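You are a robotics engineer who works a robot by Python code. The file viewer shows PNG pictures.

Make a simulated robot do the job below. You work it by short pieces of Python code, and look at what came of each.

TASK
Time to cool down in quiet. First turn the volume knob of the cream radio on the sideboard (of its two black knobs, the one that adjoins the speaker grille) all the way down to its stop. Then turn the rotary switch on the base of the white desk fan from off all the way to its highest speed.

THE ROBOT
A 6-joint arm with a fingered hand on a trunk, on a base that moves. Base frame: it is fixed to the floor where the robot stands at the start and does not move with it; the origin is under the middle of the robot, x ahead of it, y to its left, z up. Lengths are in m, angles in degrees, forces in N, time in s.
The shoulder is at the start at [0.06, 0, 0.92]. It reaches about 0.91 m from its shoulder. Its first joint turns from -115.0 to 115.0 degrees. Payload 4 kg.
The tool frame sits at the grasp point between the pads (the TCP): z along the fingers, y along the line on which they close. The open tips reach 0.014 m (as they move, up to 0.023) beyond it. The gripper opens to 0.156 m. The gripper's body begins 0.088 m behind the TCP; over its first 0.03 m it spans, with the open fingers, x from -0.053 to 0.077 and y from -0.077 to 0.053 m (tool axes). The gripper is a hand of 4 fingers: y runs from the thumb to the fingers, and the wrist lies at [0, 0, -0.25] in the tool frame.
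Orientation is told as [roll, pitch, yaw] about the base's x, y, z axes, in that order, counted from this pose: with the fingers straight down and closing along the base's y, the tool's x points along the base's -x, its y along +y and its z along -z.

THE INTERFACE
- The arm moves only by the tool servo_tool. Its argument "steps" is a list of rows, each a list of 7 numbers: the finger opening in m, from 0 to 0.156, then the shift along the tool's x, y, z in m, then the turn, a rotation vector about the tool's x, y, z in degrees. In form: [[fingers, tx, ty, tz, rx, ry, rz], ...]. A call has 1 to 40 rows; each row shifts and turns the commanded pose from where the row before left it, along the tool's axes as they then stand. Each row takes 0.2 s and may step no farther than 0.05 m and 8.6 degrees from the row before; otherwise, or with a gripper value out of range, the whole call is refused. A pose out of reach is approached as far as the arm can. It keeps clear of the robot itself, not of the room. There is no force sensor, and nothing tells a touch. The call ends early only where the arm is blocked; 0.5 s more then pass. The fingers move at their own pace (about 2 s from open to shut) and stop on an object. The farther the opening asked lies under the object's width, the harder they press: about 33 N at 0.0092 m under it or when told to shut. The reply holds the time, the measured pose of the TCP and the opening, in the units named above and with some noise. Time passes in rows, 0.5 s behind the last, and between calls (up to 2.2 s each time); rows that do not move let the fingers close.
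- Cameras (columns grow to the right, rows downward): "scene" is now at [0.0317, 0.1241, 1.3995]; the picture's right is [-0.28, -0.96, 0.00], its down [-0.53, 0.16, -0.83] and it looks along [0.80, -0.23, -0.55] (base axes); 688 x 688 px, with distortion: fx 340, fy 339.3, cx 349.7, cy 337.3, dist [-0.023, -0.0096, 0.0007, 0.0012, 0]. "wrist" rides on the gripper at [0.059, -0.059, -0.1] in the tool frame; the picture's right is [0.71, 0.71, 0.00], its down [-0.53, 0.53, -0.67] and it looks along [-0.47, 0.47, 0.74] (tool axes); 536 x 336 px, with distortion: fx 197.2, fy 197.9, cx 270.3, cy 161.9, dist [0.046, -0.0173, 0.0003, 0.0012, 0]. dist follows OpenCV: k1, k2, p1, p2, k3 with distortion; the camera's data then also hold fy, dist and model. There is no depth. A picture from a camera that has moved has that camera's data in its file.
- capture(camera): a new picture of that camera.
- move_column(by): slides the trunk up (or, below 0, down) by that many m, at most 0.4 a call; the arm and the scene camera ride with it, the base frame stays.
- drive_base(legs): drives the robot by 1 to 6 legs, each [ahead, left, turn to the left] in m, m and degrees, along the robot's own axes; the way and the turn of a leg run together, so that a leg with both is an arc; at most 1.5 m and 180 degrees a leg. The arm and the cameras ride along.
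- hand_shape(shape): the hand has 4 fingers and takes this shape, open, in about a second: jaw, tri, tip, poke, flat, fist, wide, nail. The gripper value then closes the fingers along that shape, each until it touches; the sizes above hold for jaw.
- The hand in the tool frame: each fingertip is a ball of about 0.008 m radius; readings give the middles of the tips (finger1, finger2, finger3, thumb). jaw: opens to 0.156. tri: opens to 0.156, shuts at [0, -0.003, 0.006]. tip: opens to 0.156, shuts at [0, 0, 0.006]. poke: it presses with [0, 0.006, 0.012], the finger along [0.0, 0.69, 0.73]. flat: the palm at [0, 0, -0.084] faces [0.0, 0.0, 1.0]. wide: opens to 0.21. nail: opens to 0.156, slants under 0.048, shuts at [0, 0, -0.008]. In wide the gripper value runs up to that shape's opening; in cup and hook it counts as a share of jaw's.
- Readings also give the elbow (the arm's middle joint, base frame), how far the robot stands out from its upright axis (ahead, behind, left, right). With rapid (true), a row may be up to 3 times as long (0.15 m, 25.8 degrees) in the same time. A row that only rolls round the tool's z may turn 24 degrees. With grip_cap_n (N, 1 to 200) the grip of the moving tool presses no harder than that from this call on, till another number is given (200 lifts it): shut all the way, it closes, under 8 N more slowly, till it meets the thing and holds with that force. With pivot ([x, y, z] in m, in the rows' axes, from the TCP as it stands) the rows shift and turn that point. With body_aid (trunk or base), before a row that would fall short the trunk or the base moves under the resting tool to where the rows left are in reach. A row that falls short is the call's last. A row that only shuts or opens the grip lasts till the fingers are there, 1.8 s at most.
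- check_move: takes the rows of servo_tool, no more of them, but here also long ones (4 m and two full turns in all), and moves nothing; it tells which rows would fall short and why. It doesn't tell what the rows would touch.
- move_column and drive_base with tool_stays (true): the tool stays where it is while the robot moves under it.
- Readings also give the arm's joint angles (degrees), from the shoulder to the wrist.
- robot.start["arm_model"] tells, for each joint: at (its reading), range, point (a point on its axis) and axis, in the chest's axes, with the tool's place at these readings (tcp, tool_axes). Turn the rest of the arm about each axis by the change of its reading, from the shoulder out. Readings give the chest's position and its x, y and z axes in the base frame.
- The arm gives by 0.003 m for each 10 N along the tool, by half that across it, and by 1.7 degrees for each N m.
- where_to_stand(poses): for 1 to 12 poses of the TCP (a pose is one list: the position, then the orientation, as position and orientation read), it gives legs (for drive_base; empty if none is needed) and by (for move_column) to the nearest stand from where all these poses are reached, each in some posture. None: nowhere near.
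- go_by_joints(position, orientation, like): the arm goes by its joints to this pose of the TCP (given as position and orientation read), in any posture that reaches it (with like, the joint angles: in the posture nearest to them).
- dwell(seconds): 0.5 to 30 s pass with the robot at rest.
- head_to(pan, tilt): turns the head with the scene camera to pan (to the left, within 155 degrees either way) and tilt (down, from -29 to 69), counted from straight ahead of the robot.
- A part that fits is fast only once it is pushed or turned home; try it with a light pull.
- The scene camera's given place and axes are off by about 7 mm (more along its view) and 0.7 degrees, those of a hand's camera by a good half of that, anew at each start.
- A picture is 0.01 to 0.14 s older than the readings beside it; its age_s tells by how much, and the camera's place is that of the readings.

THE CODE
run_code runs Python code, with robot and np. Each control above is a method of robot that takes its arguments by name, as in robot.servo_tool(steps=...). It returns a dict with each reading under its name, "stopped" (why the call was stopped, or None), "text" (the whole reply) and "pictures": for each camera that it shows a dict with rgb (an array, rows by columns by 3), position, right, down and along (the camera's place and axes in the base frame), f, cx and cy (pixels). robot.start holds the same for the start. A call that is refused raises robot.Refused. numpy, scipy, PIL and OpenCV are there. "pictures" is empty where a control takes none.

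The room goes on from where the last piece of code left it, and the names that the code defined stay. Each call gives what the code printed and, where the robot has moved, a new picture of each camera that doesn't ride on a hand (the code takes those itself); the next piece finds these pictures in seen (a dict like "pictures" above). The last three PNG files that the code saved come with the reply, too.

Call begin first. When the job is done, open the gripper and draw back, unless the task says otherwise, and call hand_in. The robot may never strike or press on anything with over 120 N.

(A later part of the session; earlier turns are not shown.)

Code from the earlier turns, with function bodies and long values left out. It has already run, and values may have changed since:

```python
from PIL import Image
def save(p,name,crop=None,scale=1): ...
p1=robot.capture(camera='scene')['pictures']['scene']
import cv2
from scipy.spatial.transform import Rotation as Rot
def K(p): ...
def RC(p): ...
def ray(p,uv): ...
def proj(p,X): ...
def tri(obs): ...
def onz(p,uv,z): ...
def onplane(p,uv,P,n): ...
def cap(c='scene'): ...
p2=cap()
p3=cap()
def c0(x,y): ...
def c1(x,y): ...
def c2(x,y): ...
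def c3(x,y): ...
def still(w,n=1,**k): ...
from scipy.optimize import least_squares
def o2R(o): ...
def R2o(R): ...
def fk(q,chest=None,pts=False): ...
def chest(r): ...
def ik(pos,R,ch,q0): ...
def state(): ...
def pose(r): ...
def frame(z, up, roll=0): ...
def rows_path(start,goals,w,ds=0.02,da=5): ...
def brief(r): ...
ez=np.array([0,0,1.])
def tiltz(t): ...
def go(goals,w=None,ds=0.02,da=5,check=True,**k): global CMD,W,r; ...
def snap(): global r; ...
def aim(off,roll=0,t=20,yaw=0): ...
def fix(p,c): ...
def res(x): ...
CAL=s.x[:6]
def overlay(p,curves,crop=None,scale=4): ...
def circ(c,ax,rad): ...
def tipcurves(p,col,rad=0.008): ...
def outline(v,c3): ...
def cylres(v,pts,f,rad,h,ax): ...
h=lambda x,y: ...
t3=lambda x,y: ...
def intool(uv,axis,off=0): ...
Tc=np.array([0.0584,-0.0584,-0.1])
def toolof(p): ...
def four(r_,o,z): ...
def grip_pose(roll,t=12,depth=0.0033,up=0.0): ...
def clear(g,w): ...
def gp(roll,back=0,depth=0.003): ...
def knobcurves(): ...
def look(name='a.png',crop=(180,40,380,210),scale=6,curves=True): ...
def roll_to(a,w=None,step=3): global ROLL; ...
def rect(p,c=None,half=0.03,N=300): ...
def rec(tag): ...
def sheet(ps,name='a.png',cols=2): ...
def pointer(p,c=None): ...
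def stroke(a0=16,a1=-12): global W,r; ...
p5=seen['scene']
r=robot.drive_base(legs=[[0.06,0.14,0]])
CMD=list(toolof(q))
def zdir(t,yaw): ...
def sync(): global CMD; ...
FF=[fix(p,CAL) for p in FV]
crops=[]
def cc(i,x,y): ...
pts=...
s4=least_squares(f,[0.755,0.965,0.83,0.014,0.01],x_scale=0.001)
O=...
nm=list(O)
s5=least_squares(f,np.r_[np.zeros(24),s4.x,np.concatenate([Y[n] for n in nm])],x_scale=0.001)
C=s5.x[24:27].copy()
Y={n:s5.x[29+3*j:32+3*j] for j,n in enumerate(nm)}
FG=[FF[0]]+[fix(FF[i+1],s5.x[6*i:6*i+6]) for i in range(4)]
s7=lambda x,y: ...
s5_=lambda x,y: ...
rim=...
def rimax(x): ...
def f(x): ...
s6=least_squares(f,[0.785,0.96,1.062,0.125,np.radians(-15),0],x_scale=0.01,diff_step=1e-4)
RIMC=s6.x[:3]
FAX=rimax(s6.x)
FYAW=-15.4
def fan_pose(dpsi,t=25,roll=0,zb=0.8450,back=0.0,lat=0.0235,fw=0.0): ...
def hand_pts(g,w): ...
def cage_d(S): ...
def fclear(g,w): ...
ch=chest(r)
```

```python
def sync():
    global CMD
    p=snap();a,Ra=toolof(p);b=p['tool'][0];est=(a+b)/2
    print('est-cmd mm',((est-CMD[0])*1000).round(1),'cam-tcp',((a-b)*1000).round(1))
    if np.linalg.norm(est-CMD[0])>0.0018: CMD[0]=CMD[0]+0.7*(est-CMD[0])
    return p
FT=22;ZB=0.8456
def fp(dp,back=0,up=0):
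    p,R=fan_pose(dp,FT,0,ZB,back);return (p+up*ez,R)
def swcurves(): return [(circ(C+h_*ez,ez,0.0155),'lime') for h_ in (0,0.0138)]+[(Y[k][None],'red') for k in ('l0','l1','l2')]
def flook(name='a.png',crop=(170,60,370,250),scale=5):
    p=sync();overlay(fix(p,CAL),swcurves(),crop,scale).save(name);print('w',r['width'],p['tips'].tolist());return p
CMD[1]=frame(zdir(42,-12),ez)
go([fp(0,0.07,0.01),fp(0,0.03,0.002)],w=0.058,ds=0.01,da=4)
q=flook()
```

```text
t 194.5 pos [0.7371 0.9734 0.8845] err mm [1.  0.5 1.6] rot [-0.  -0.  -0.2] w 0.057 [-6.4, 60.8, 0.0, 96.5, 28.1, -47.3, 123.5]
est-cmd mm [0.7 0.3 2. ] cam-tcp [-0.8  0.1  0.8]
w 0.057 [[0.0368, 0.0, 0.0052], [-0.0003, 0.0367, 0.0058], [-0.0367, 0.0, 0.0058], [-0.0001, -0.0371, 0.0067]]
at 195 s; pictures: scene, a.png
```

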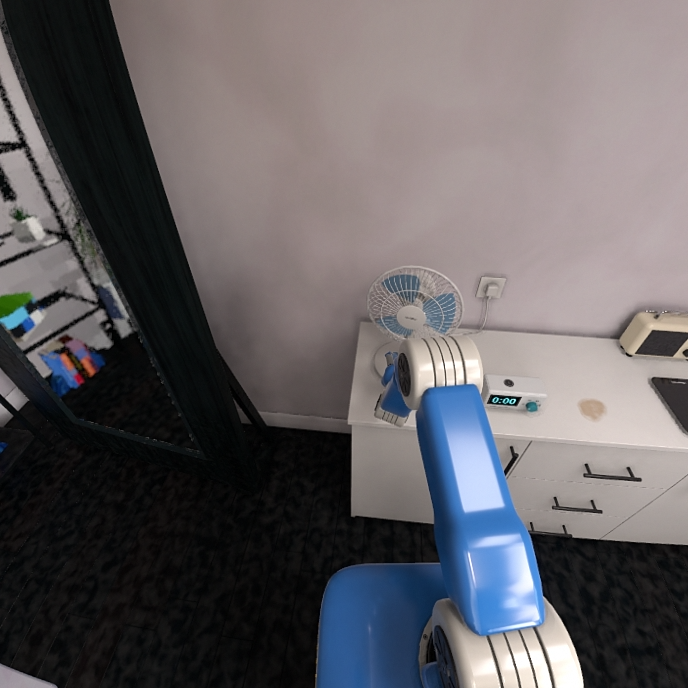

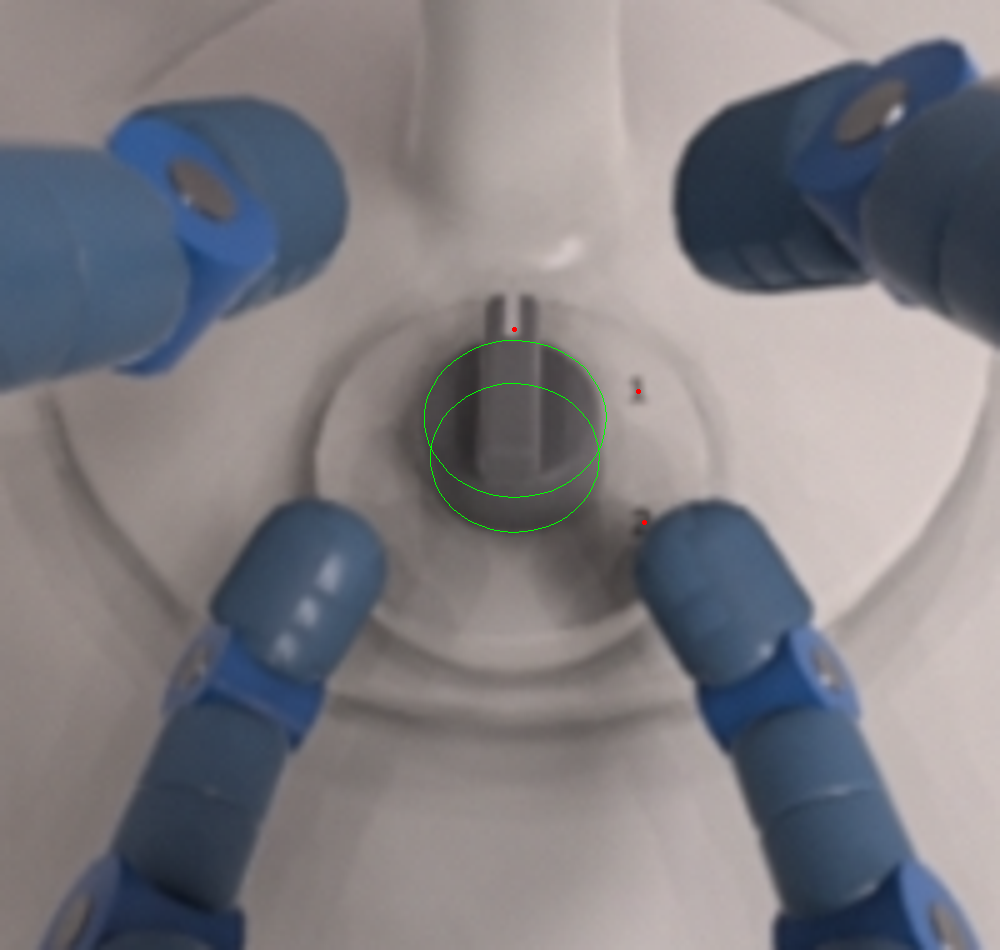

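```python
go([fp(a,0.03,0.002) for a in (10,20,30)],ds=0.01,da=4);sync()
go([fp(30,0.01,0.002),fp(30,0,0.0005)],w=0.057,ds=0.004)
q=flook('a.png');save(q,'b.png',scale=2)
```

```text
t 197.1 pos [0.7358 0.9615 0.8816] err mm [-0.2  1.3 -1.3] rot [-0.  -0.  -0.2] w 0.057 [10.4, 61.5, 0.0, 95.4, -31.9, -47.6, 147.8]
est-cmd mm [-0.   1.4 -0.4] cam-tcp [0.4 0.4 1.6]
t 199.7 pos [0.7615 0.967  0.8704] err mm [-1.4 -0.2  0.3] rot [-0.1 -0.  -0.2] w 0.0562 [9.0, 65.8, 0.0, 87.8, -31.9, -44.5, 149.6]
est-cmd mm [-0.9 -0.2  1.3] cam-tcp [-1.5  0.2 -0.8]
w 0.0567 [[0.0368, 0.0, 0.0052], [0.0, 0.0349, 0.0056], [-0.0357, -0.0019, 0.006], [-0.0001, -0.0371, 0.0067]]
at 200 s; pictures: scene, a.png, b.png
```

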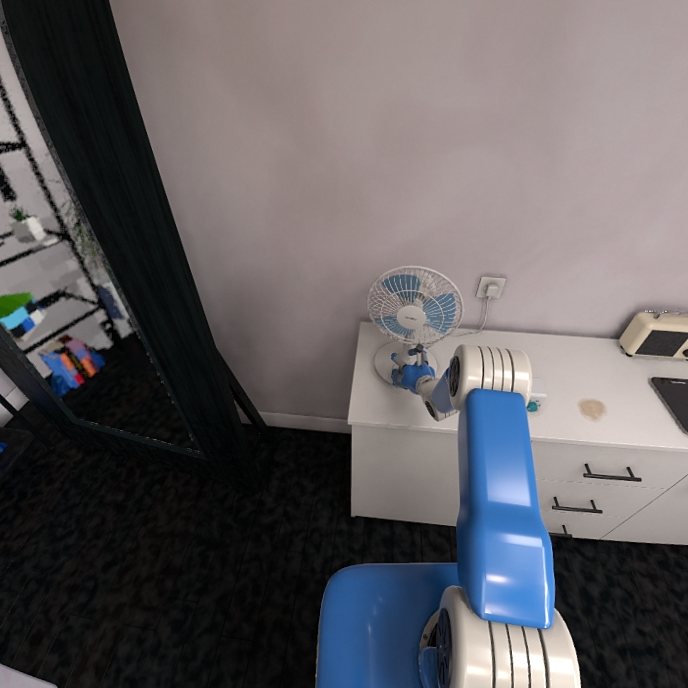

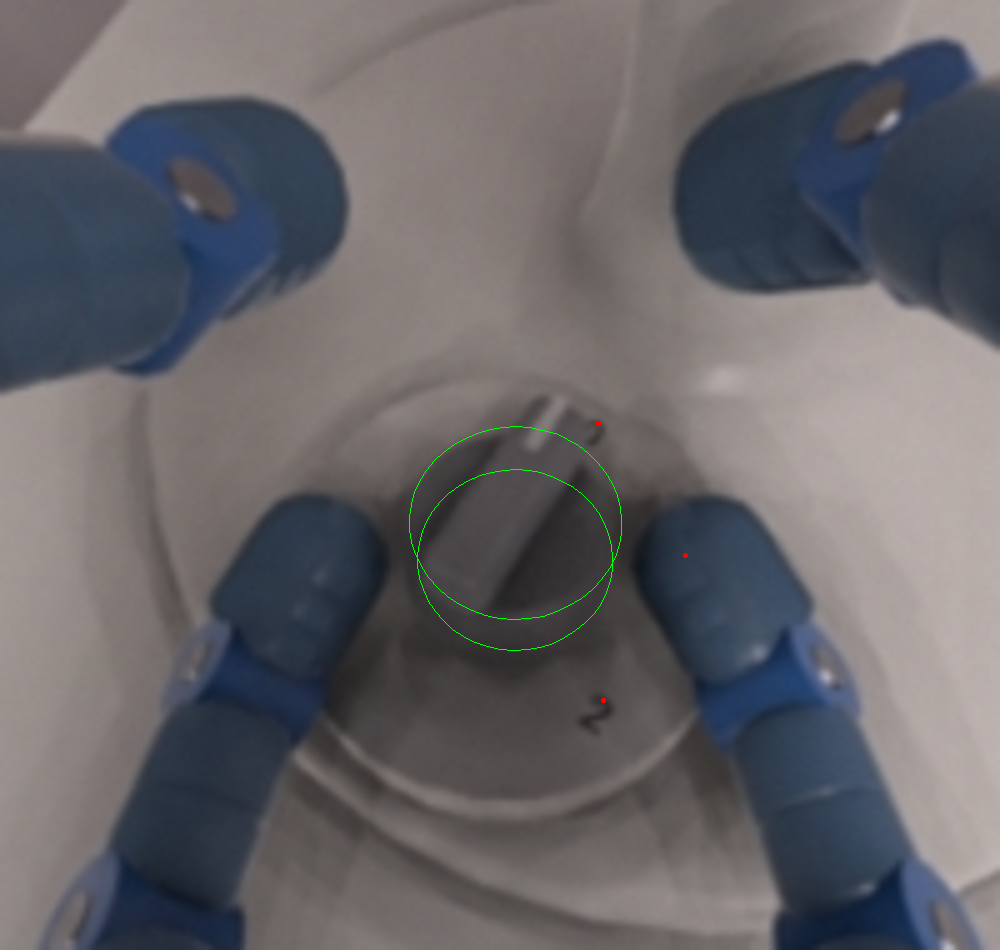

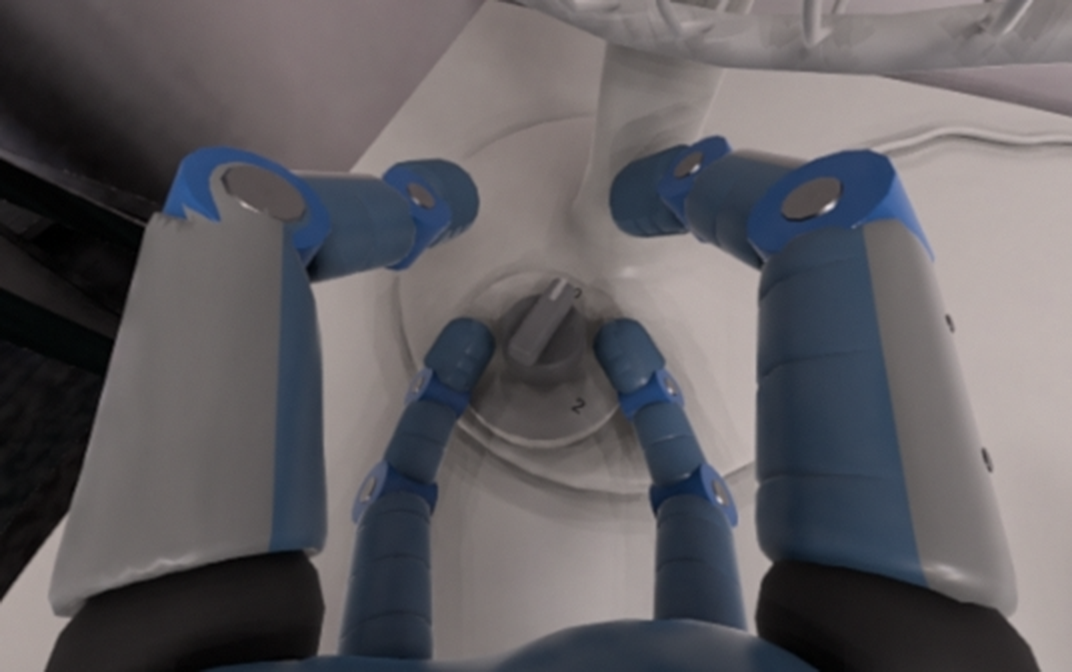

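```python
r=still(0.040,4,grip_cap_n=10);W=0.040
q=flook('a.png')
```

```text
est-cmd mm [-0.5 -0.4  0.6] cam-tcp [-0.2 -0.2 -0.1]
w 0.0402 [[0.027, -0.0003, 0.0055], [0.0011, 0.0285, 0.0052], [-0.0291, -0.0013, 0.0072], [-0.0005, -0.0283, 0.0063]]
at 202 s; pictures: scene, a.png
```

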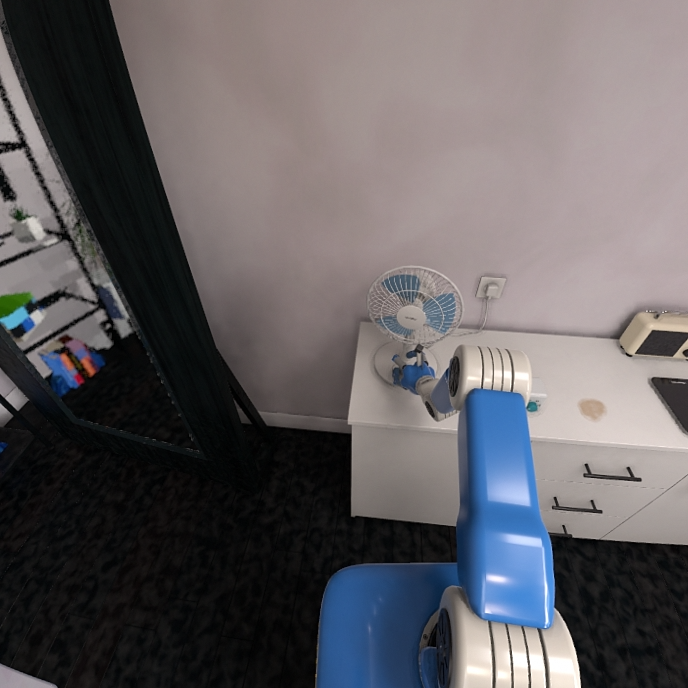

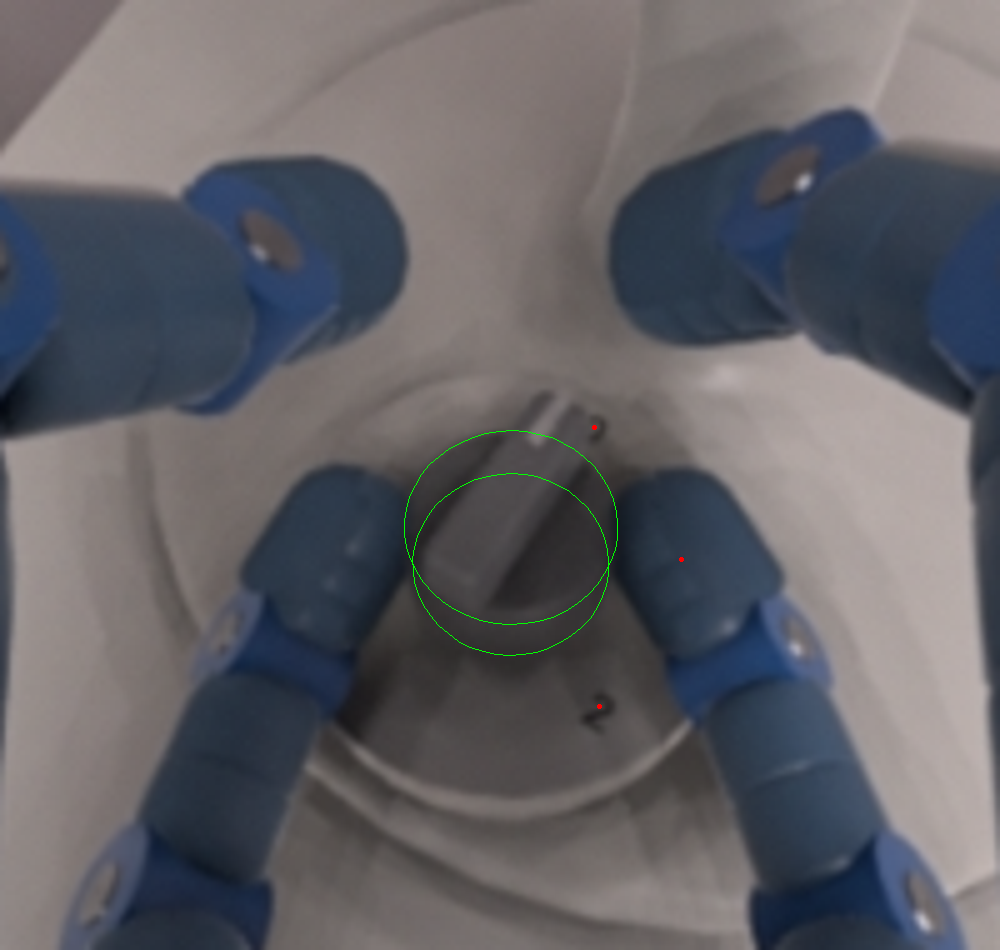

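```python
r=still(0.047,2);W=0.047
UP=-0.0015
go(fp(30,0,UP))
r=still(0.033,3);W=0.033
q=snap();print(q['tips'].tolist());L=[q]
DP=30
def swing(a,up=None,step=3):
    global DP
    n=max(1,int(np.ceil(abs(a-DP)/step)))
    rr=go([fp(x,0,UP if up is None else up) for x in np.linspace(DP,a,n+1)[1:]]);DP=a
    assert not rr['stopped']
def toprect(p,z=0.8605,half=0.04,N=320):
    t=np.linspace(-half,half,N);A,B=np.meshgrid(t,t);fw=zdir(0,FYAW);rt=np.cross(fw,ez)
    Pw=np.array([C[0],C[1],z])+np.outer(A.ravel(),rt)+np.outer(B.ravel(),-fw)
    uv=proj(fix(p,CAL),Pw).reshape(N,N,2).astype(np.float32)
    return cv2.remap(p['rgb'],uv[...,0],uv[...,1],cv2.INTER_CUBIC)
def fsheet(ps,name='a.png'):
    ims=[]
    for p in ps:
        a=np.array(overlay(fix(p,CAL),[(Y[k][None],'red') for k in ('l0','l1','l2')],(190,85,350,245),3))
        b=cv2.resize(toprect(p),(480,480),interpolation=cv2.INTER_CUBIC)
        ims.append(np.clip(np.vstack([a,b])*1.5,0,255).astype(np.uint8))
    Image.fromarray(np.hstack(ims)).save(name)
swing(10);q=snap();print(q['tips'].tolist());L.append(q)
fsheet(L)
```

```text
t 204.1 pos [0.7626 0.967  0.8703] err mm [-0.3 -0.2  2.2] rot [-0.   0.  -0.1] w 0.0468 [9.0, 66.0, 0.0, 87.6, -31.7, -44.5, 149.5]
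[[0.0242, -0.0005, 0.0058], [0.0005, 0.027, 0.0072], [-0.0286, -0.0026, 0.0076], [-0.0001, -0.0256, 0.006]]
t 208.5 pos [0.7626 0.9667 0.8678] err mm [-0.4  0.6 -0.3] rot [ 0.1 -0.2 -0. ] w 0.0331 [-0.4, 65.0, 0.0, 90.6, 7.4, -43.7, 131.8]
[[0.0242, -0.0005, 0.0058], [0.0021, 0.0265, 0.0071], [-0.0261, -0.0014, 0.0067], [-0.0001, -0.0256, 0.006]]
at 209 s; pictures: scene, a.png
```

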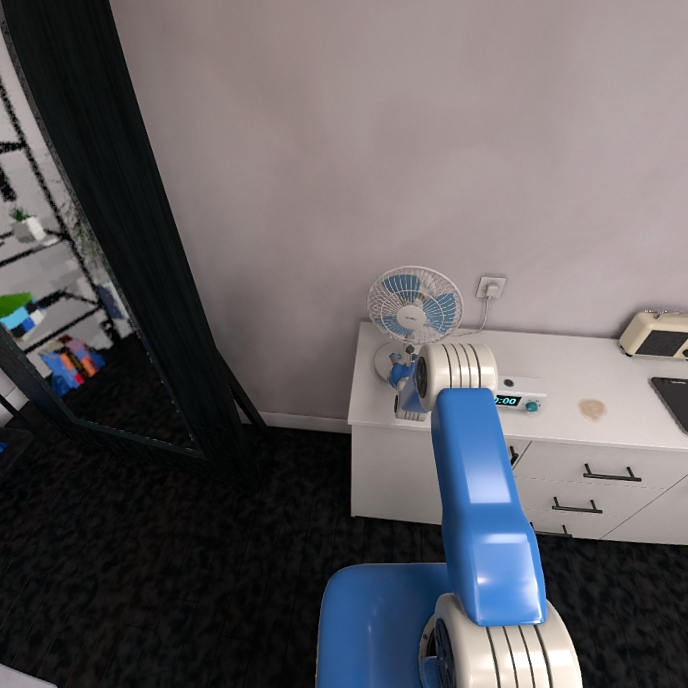

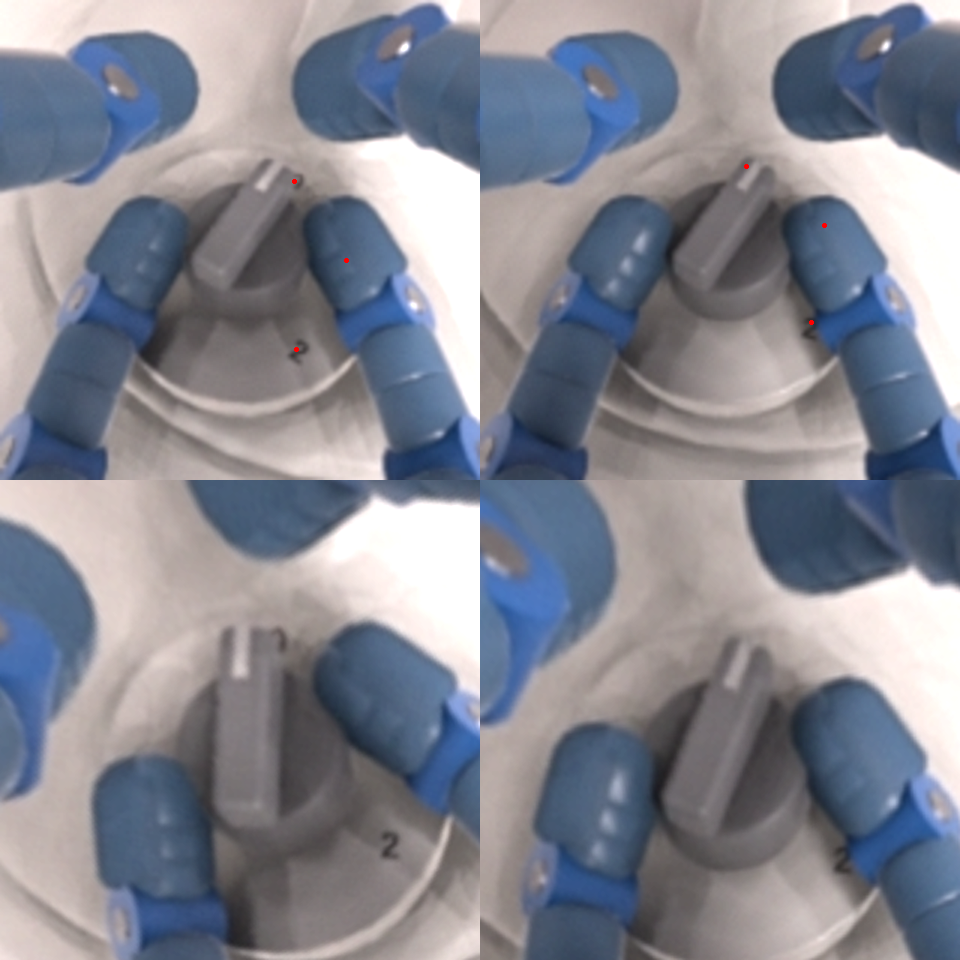

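```python
L=[]
swing(-12);q=snap();print(q['tips'].tolist());L.append(q)
swing(-31);q=snap();print(q['tips'].tolist());L.append(q)
fsheet(L)
```

```text
t 211.2 pos [0.7626 0.9655 0.8684] err mm [-0.1  0.6  0.3] rot [ 0.  -0.6 -0.1] w 0.0329 [-9.8, 68.2, 0.0, 82.3, 50.4, -46.0, 110.8]
[[0.0242, -0.0005, 0.0058], [0.001, 0.0267, 0.0071], [-0.026, -0.0008, 0.0072], [-0.0001, -0.0256, 0.006]]
t 214.3 pos [0.7621 0.965  0.8687] err mm [0.1 0.9 0.6] rot [ 0.2 -0.3 -0.4] w 0.0329 [-15.2, 76.2, 0.0, 63.8, 83.1, -55.1, 91.2]
[[0.0242, -0.0005, 0.0058], [0.001, 0.0267, 0.0071], [-0.0265, -0.0018, 0.007], [-0.0001, -0.0256, 0.006]]
at 215 s; pictures: scene, a.png
```

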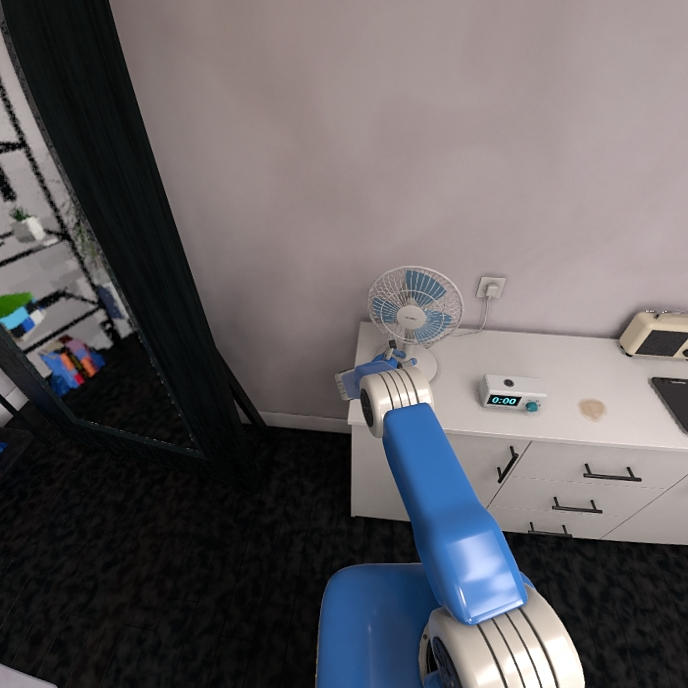

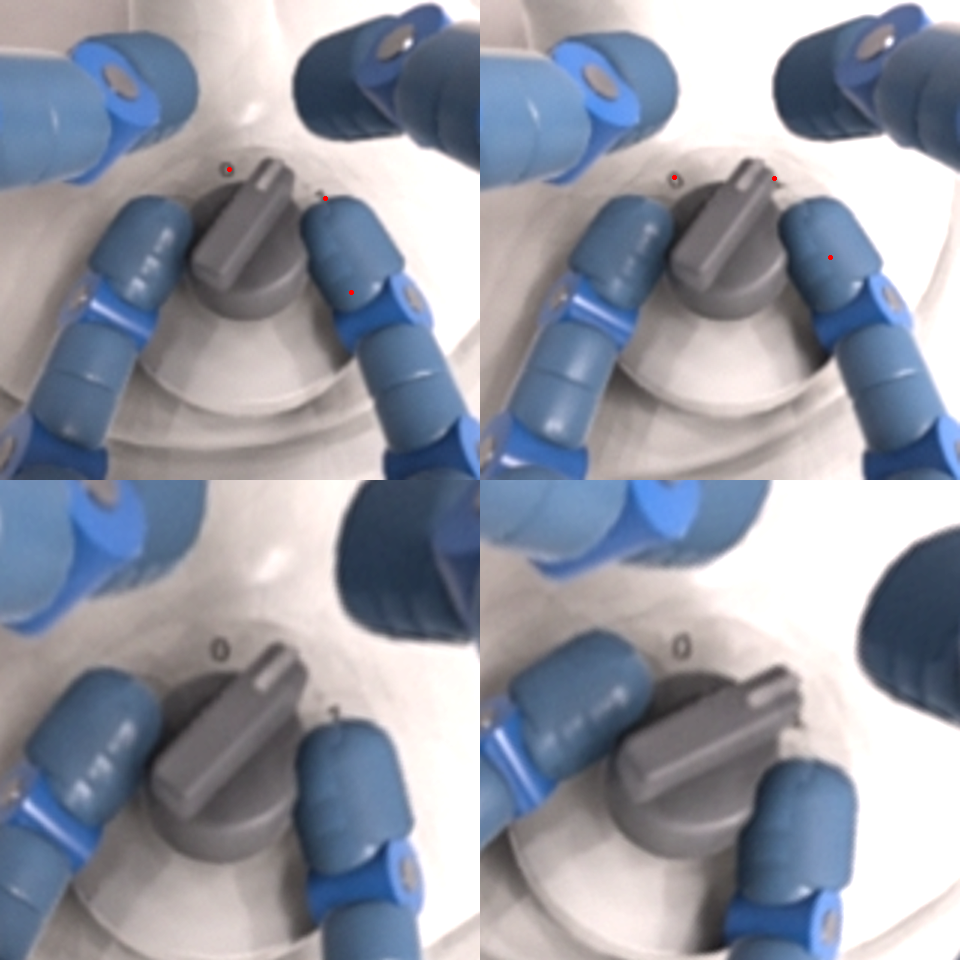

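```python
r=still(0.047,2);W=0.047
go(fp(-31,0,0.001),check=False)
r=still(0.055,2);W=0.055
go([fp(-31,0.01,0.002),fp(-31,0.03,0.002)],ds=0.005)
go([fp(a,0.03,0.002) for a in np.linspace(-31,32,13)[1:]],ds=0.01,da=5.5);q=sync();L=[q]
go([fp(32,0.01,0.002),fp(32,0,0.001)],ds=0.004);q=snap();L.append(q);print(q['tips'].tolist())
r=still(0.047,2);W=0.047
go(fp(32,0,UP));DP=32
r=still(0.033,3);W=0.033
q=snap();print(q['tips'].tolist());L.append(q)
fsheet(L)
```

```text
t 223.5 pos [0.7415 0.9842 0.8814] err mm [-1.3  0.  -1.5] rot [ 0.2 -0.1 -0.3] w 0.0537 [-17.7, 71.9, 0.0, 70.3, 83.6, -56.9, 93.7]
t 226.5 pos [0.736  0.9588 0.8808] err mm [-0.2 -0.6 -2.1] rot [-0.2 -0.2 -0.1] w 0.0535 [11.4, 62.0, 0.0, 94.5, -35.9, -47.8, 149.5]
est-cmd mm [-0.1  0.  -1.5] cam-tcp [0.2 1.8 1.2]
t 229.7 pos [0.7623 0.9663 0.8713] err mm [-0.6 -1.   0.7] rot [-0.1 -0.1 -0. ] w 0.0535 [9.9, 66.2, 0.0, 86.8, -36.1, -44.6, 151.7]
[[0.0348, -0.0003, 0.006], [0.0013, 0.0348, 0.0059], [-0.0351, -0.0005, 0.0058], [0.0002, -0.0344, 0.0073]]
t 232.2 pos [0.7628 0.9649 0.8686] err mm [-0.1 -2.4  0.5] rot [ 0.1 -0.2 -0.1] w 0.0468 [9.9, 66.5, 0.0, 86.6, -36.0, -44.7, 151.7]
[[0.012, 0.0008, -0.0001], [0.0049, 0.024, 0.005], [-0.0252, -0.0039, 0.0042], [0.0004, -0.0164, 0.0023]]
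at 235 s; pictures: scene, a.png
```

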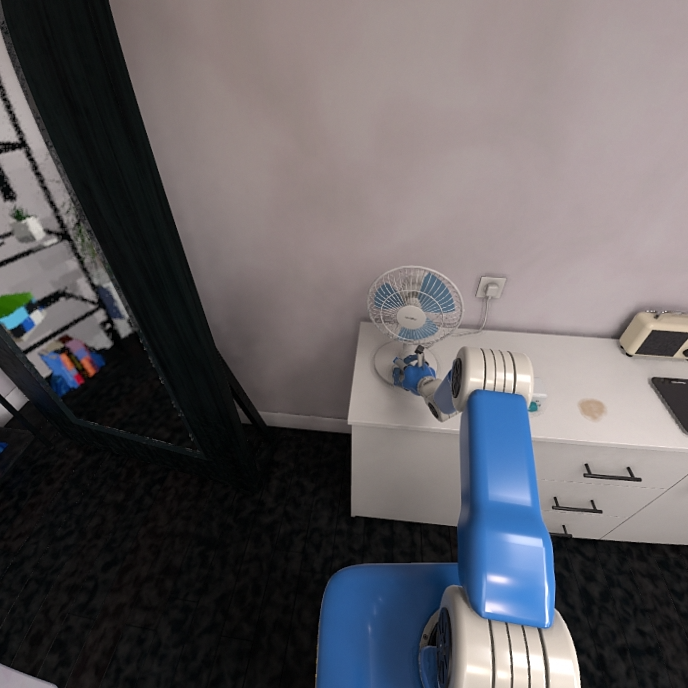

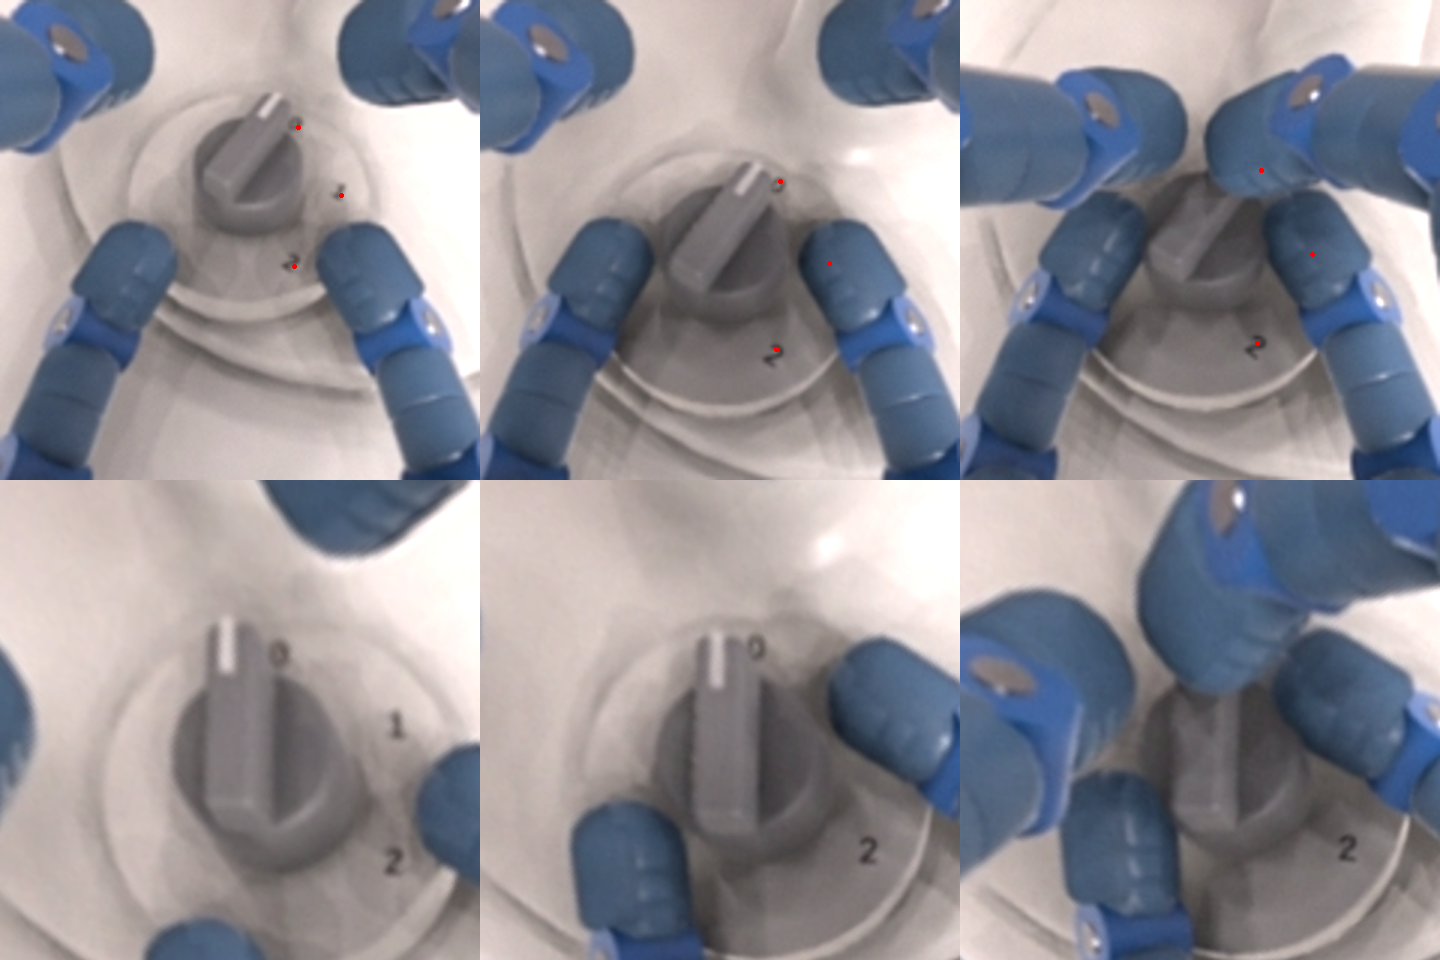

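```python
r=still(0.047,2);W=0.047
go(fp(32,0,0.001),check=False)
r=still(0.055,2);W=0.055
go([fp(32,0.01,0.002),fp(32,0.04,0.002)],ds=0.005)
def blades(n=4,name='a.png'):
    ims=[]
    for i in range(n):
        state();p=cap();c=proj(p,RIMC)[0].astype(int);ims.append(cv2.resize(p['rgb'][c[1]-60:c[1]+60,c[0]-60:c[0]+60],None,fx=3,fy=3,interpolation=cv2.INTER_CUBIC))
    Image.fromarray(np.hstack(ims)).save(name)
blades()
for t in (18,22):
  for roll in (0,-90):
    for dp in (65,55,45,-45,-55,-65):
        print(t,roll,dp,str(fclear(fan_pose(dp,t,roll,zb=0.8441),0.036)).replace('np.float64',''))
for dx,dy,dz in ((0,0,0),(0.1,0,0),(0.1,0.06,0)):
    ch=(np.array([dx,0.9815+dy,1.168+dz]),np.eye(3))
    for dp in (65,45,0,-45,-65): print(dx,dy,dp,ik(*fan_pose(dp,22,-90),ch,[0,55,0,100,-dp,-45,40]))
```

```text
t 239.9 pos [0.7287 0.9564 0.886 ] err mm [ 1.4 -0.3 -0.6] rot [ 0.1 -0.2 -0.3] w 0.0558 [11.9, 60.5, 0.0, 96.8, -36.0, -48.7, 149.0]
18 0 65 {'cage_f': ((4.8), (4.1)), 'cage_b': (1.4), 'cage_cam': (-12.3), 'plate': (2.5), 'low': (0.8328)}
18 0 55 {'cage_f': ((5.7), (7.3)), 'cage_b': (4.9), 'cage_cam': (-2.0), 'plate': (2.5), 'low': (0.8328)}
18 0 45 {'cage_f': ((6.2), (12.4)), 'cage_b': (12.8), 'cage_cam': (7.0), 'plate': (2.5), 'low': (0.8328)}
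18 0 -45 {'cage_f': ((6.8), (12.8)), 'cage_b': (12.8), 'cage_cam': (7.0), 'plate': (2.5), 'low': (0.8328)}
18 0 -55 {'cage_f': ((6.3), (7.8)), 'cage_b': (5.8), 'cage_cam': (-2.0), 'plate': (2.5), 'low': (0.8328)}
18 0 -65 {'cage_f': ((5.4), (4.6)), 'cage_b': (2.2), 'cage_cam': (-12.3), 'plate': (2.5), 'low': (0.8328)}
18 -90 65 {'cage_f': ((4.8), (4.1)), 'cage_b': (1.4), 'cage_cam': (81.0), 'plate': (2.5), 'low': (0.8328)}
18 -90 55 {'cage_f': ((5.7), (7.3)), 'cage_b': (4.9), 'cage_cam': (86.2), 'plate': (2.5), 'low': (0.8328)}
18 -90 45 {'cage_f': ((6.2), (12.4)), 'cage_b': (12.8), 'cage_cam': (88.7), 'plate': (2.5), 'low': (0.8328)}
18 -90 -45 {'cage_f': ((6.8), (12.8)), 'cage_b': (12.8), 'cage_cam': (49.8), 'plate': (2.5), 'low': (0.8328)}
18 -90 -55 {'cage_f': ((6.3), (7.8)), 'cage_b': (5.8), 'cage_cam': (49.9), 'plate': (2.5), 'low': (0.8328)}
18 -90 -65 {'cage_f': ((5.4), (4.6)), 'cage_b': (2.2), 'cage_cam': (47.7), 'plate': (2.5), 'low': (0.8328)}
22 0 65 {'cage_f': ((2.1), (1.2)), 'cage_b': (0.0), 'cage_cam': (-16.4), 'plate': (4.1), 'low': (0.8363)}
22 0 55 {'cage_f': ((3.0), (3.6)), 'cage_b': (0.0), 'cage_cam': (-7.6), 'plate': (4.1), 'low': (0.8363)}
22 0 45 {'cage_f': ((3.4), (7.9)), 'cage_b': (5.2), 'cage_cam': (0.2), 'plate': (4.1), 'low': (0.8363)}
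22 0 -45 {'cage_f': ((4.0), (8.4)), 'cage_b': (5.9), 'cage_cam': (0.2), 'plate': (4.1), 'low': (0.8363)}
22 0 -55 {'cage_f': ((3.5), (4.1)), 'cage_b': (0.0), 'cage_cam': (-7.6), 'plate': (4.1), 'low': (0.8363)}
22 0 -65 {'cage_f': ((2.6), (1.6)), 'cage_b': (0.0), 'cage_cam': (-16.4), 'plate': (4.1), 'low': (0.8363)}
22 -90 65 {'cage_f': ((2.1), (1.2)), 'cage_b': (0.0), 'cage_cam': (77.1), 'plate': (4.1), 'low': (0.8363)}
22 -90 55 {'cage_f': ((3.0), (3.6)), 'cage_b': (0.0), 'cage_cam': (82.1), 'plate': (4.1), 'low': (0.8363)}
22 -90 45 {'cage_f': ((3.4), (7.9)), 'cage_b': (5.2), 'cage_cam': (84.3), 'plate': (4.1), 'low': (0.8363)}
22 -90 -45 {'cage_f': ((4.0), (8.4)), 'cage_b': (5.9), 'cage_cam': (43.0), 'plate': (4.1), 'low': (0.8363)}
22 -90 -55 {'cage_f': ((3.5), (4.1)), 'cage_b': (0.0), 'cage_cam': (42.8), 'plate': (4.1), 'low': (0.8363)}
22 -90 -65 {'cage_f': ((2.6), (1.6)), 'cage_b': (0.0), 'cage_cam': (40.4), 'plate': (4.1), 'low': (0.8363)}
0 0 65 (array([ 18.9,  79.9,   0. ,  55.6, -91.4, -59.7,  94.1]), 0.0)
0 0 45 (array([ 14.3,  69.5,   0. ,  79. , -59.8, -48.1,  74.1]), 0.0)
0 0 0 (array([ -5.4,  65.6,   0. ,  88.8,  28. , -44.6,  32.4]), 0.0)
0 0 -45 (array([-17.4,  88.4,   0. ,  37.8, 101.6, -67.7, -13.5]), 0.0)
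0 0 -65 (array([-17.3,  99.9,   0. ,  12.7, 112. , -76.5, -21.1]), 0.2237)
0.1 0 65 (array([ 22.7,  66.5,   0. ,  86.7, -84.7, -62.5,  74. ]), 0.0)
0.1 0 45 (array([ 17.7,  60.6,   0. , 103.2, -53.8, -57.7,  59.1]), 0.0)
0.1 0 0 (array([ -6.9,  58.2,   0. , 111.4,  24.3, -58.5,  40.4]), 0.0)
0.1 0 -45 (array([-20.7,  70. ,   0. ,  78. ,  94.8, -66.8,  10.3]), 0.0)
0.1 0 -65 (array([-20.5,  83.8,   0. ,  47.4, 113.6, -83.5,  -3.1]), 0.0)
0.1 0.06 65 (array([ 28.9,  69.4,   0. ,  79.4, -92.3, -65.4,  79. ]), 0.0)
0.1 0.06 45 (array([ 25.1,  62.2,   0. ,  98.3, -63.4, -57.9,  63.8]), 0.0)
0.1 0.06 0 (array([  2.2,  58.1,   0. , 111.9,  14.4, -58.3,  42.3]), 0.0)
0.1 0.06 -45 (array([-14.3,  67.8,   0. ,  83.2,  87.9, -63.5,  13.6]), 0.0)
0.1 0.06 -65 (array([-15. ,  79.5,   0. ,  56.3, 109.3, -78. ,  -0.1]), 0.0)
at 242 s; pictures: scene, a.png
```

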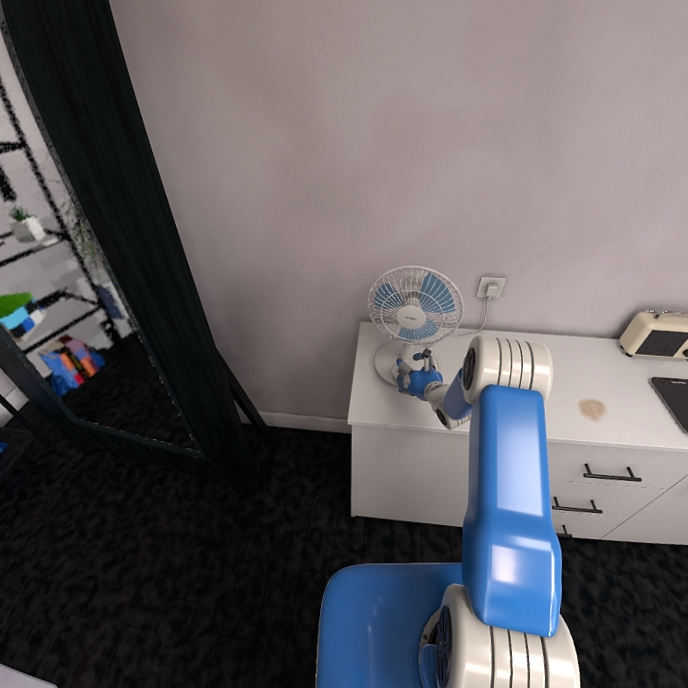

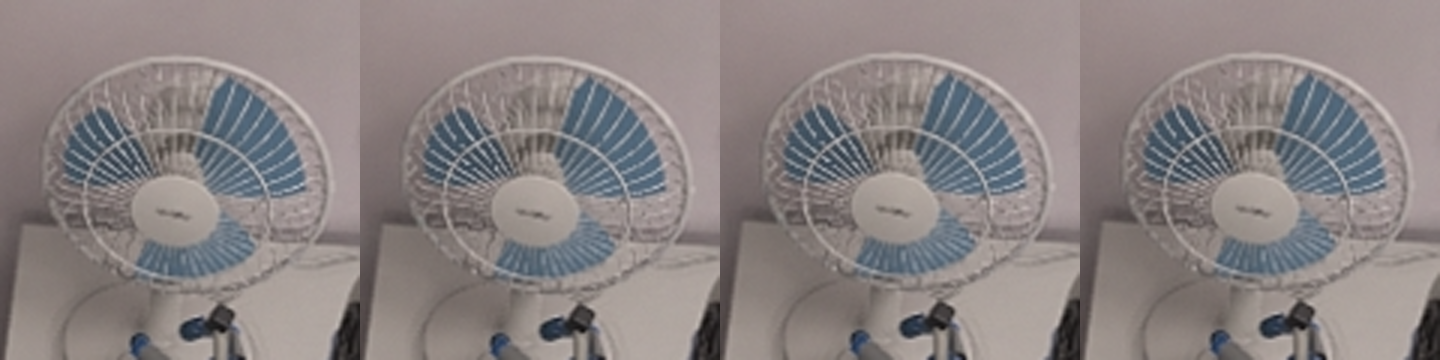

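```python
go([fp(20,0.08,0.005),fp(0,0.16,0.005)],ds=0.015)
r=robot.drive_base(legs=[[0.08,0.04,0]]);brief(r);print(r['robot x, y, heading'],r['stands out'])
q=snap();a,Ra=toolof(q);CMD=[(a+q['tool'][0])/2,Rot.from_matrix([Ra,q['tool'][1]]).mean().as_matrix()]
FT=19.5
go([fp(0,0.07,0.005),fp(0,0.035,0.003)],ds=0.01)
q=flook('a.png')
for dp in (45,-45): print(dp,fclear(fp(dp,0,0.001),0.05),fclear(fp(dp,0.02,0.002),0.052))
```

```text
t 244.2 pos [0.6194 1.0046 0.9309] err mm [-0.5 -0.3 -3.7] rot [ 0.1 -0.3 -0.1] w 0.0558 [-13.6, 44.7, 0.0, 124.3, 31.6, -58.3, 128.8]
{'time_s': 246.6, 'stopped': None, 'position': [0.6986, 1.0459, 0.933], 'orientation': [-60.1, 41.1, 95.7], 'width': 0.0558, 'joint angles': [-13.5, 44.7, 0.0, 124.3, 31.4, -58.3, 128.8]}
[0.0824, 1.0236, 0.2] [0.654, 0.32, 0.373, 0.372]
t 249.9 pos [0.7301 0.9729 0.8849] err mm [ 0.  -1.7  0.5] rot [ 0.1 -0.   0.1] w 0.0558 [-1.9, 56.4, 0.0, 115.5, 18.4, -62.8, 132.5]
est-cmd mm [-0.3 -1.8  0.1] cam-tcp [-0.7 -0.8 -0.5]
w 0.0558 [[0.0363, -0.0002, 0.0054], [-0.0007, 0.0356, 0.0064], [-0.0356, 0.0008, 0.0065], [0.0006, -0.0348, 0.0058]]
45 {'cage_f': (np.float64(1.0), np.float64(5.9)), 'cage_b': np.float64(8.5), 'cage_cam': np.float64(4.5), 'plate': np.float64(2.2), 'low': np.float64(0.8343)} {'cage_f': (np.float64(-1.9), np.float64(14.1)), 'cage_b': np.float64(20.8), 'cage_cam': np.float64(17.6), 'plate': np.float64(10.7), 'low': np.float64(0.8416)}
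-45 {'cage_f': (np.float64(1.6), np.float64(6.3)), 'cage_b': np.float64(9.4), 'cage_cam': np.float64(4.4), 'plate': np.float64(2.2), 'low': np.float64(0.8343)} {'cage_f': (np.float64(-1.1), np.float64(14.5)), 'cage_b': np.float64(20.9), 'cage_cam': np.float64(17.6), 'plate': np.float64(10.7), 'low': np.float64(0.8416)}
at 250 s; pictures: scene, a.png
```

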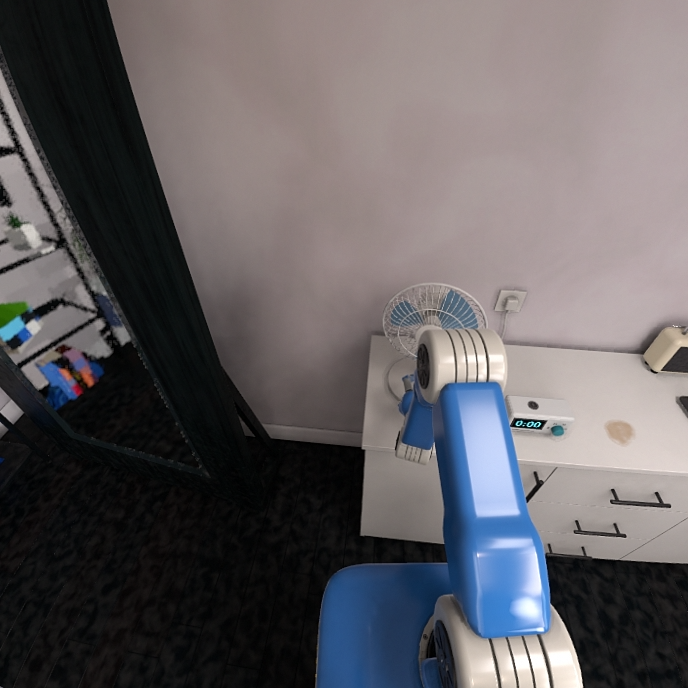

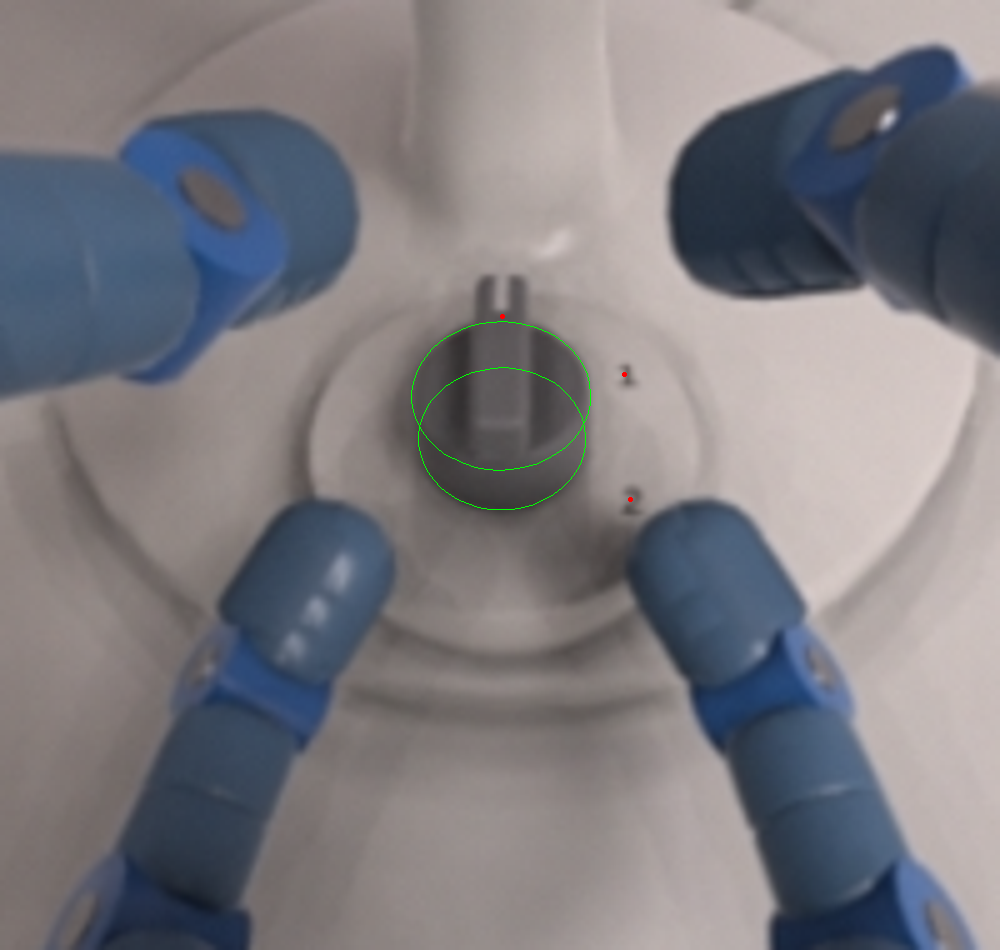

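```python
go([fp(a,0.03,0.002) for a in np.linspace(0,44,10)[1:]],w=0.051,ds=0.01,da=5.5);q=sync();L=[q]
go([fp(44,0.01,0.0015),fp(44,0,0.0005)],ds=0.004);q=sync();L.append(q);print(q['tips'].tolist())
r=still(0.046,2);W=0.046
go(fp(44,0,UP));DP=44
r=still(0.035,3);W=0.035
q=snap();print(q['tips'].tolist());L.append(q)
fsheet(L);save(q,'b.png',scale=2)
```

```text
t 252.7 pos [0.7388 0.953  0.8815] err mm [ 1.9 -0.9 -0.3] rot [-0.  -0.  -0.1] w 0.05 [25.1, 61.1, 0.0, 100.7, -60.7, -60.6, 151.6]
est-cmd mm [ 1.3 -0.3 -0.3] cam-tcp [-1.4  1.9 -0.9]
t 255.5 pos [0.7623 0.9664 0.8723] err mm [ 0.6 -1.   2. ] rot [-0.1  0.  -0.1] w 0.0498 [22.2, 64.1, 0.0, 95.8, -58.7, -58.8, 153.0]
est-cmd mm [ 0.8 -0.7  1.7] cam-tcp [ 0.7  0.2 -0.4]
[[0.0338, 0.0002, 0.0066], [0.0001, 0.0327, 0.0069], [-0.0317, 0.0002, 0.006], [0.0006, -0.0341, 0.0074]]
t 257.9 pos [0.7609 0.9665 0.8694] err mm [-0.8 -0.9  1.1] rot [-0.  -0.1 -0.3] w 0.046 [22.3, 64.4, 0.0, 95.6, -58.7, -58.8, 152.9]
[[0.0137, -0.0004, 0.0003], [0.0039, 0.0249, 0.0054], [-0.0248, -0.0044, 0.0045], [-0.0002, -0.0188, 0.0021]]
at 260 s; pictures: scene, a.png, b.png
```

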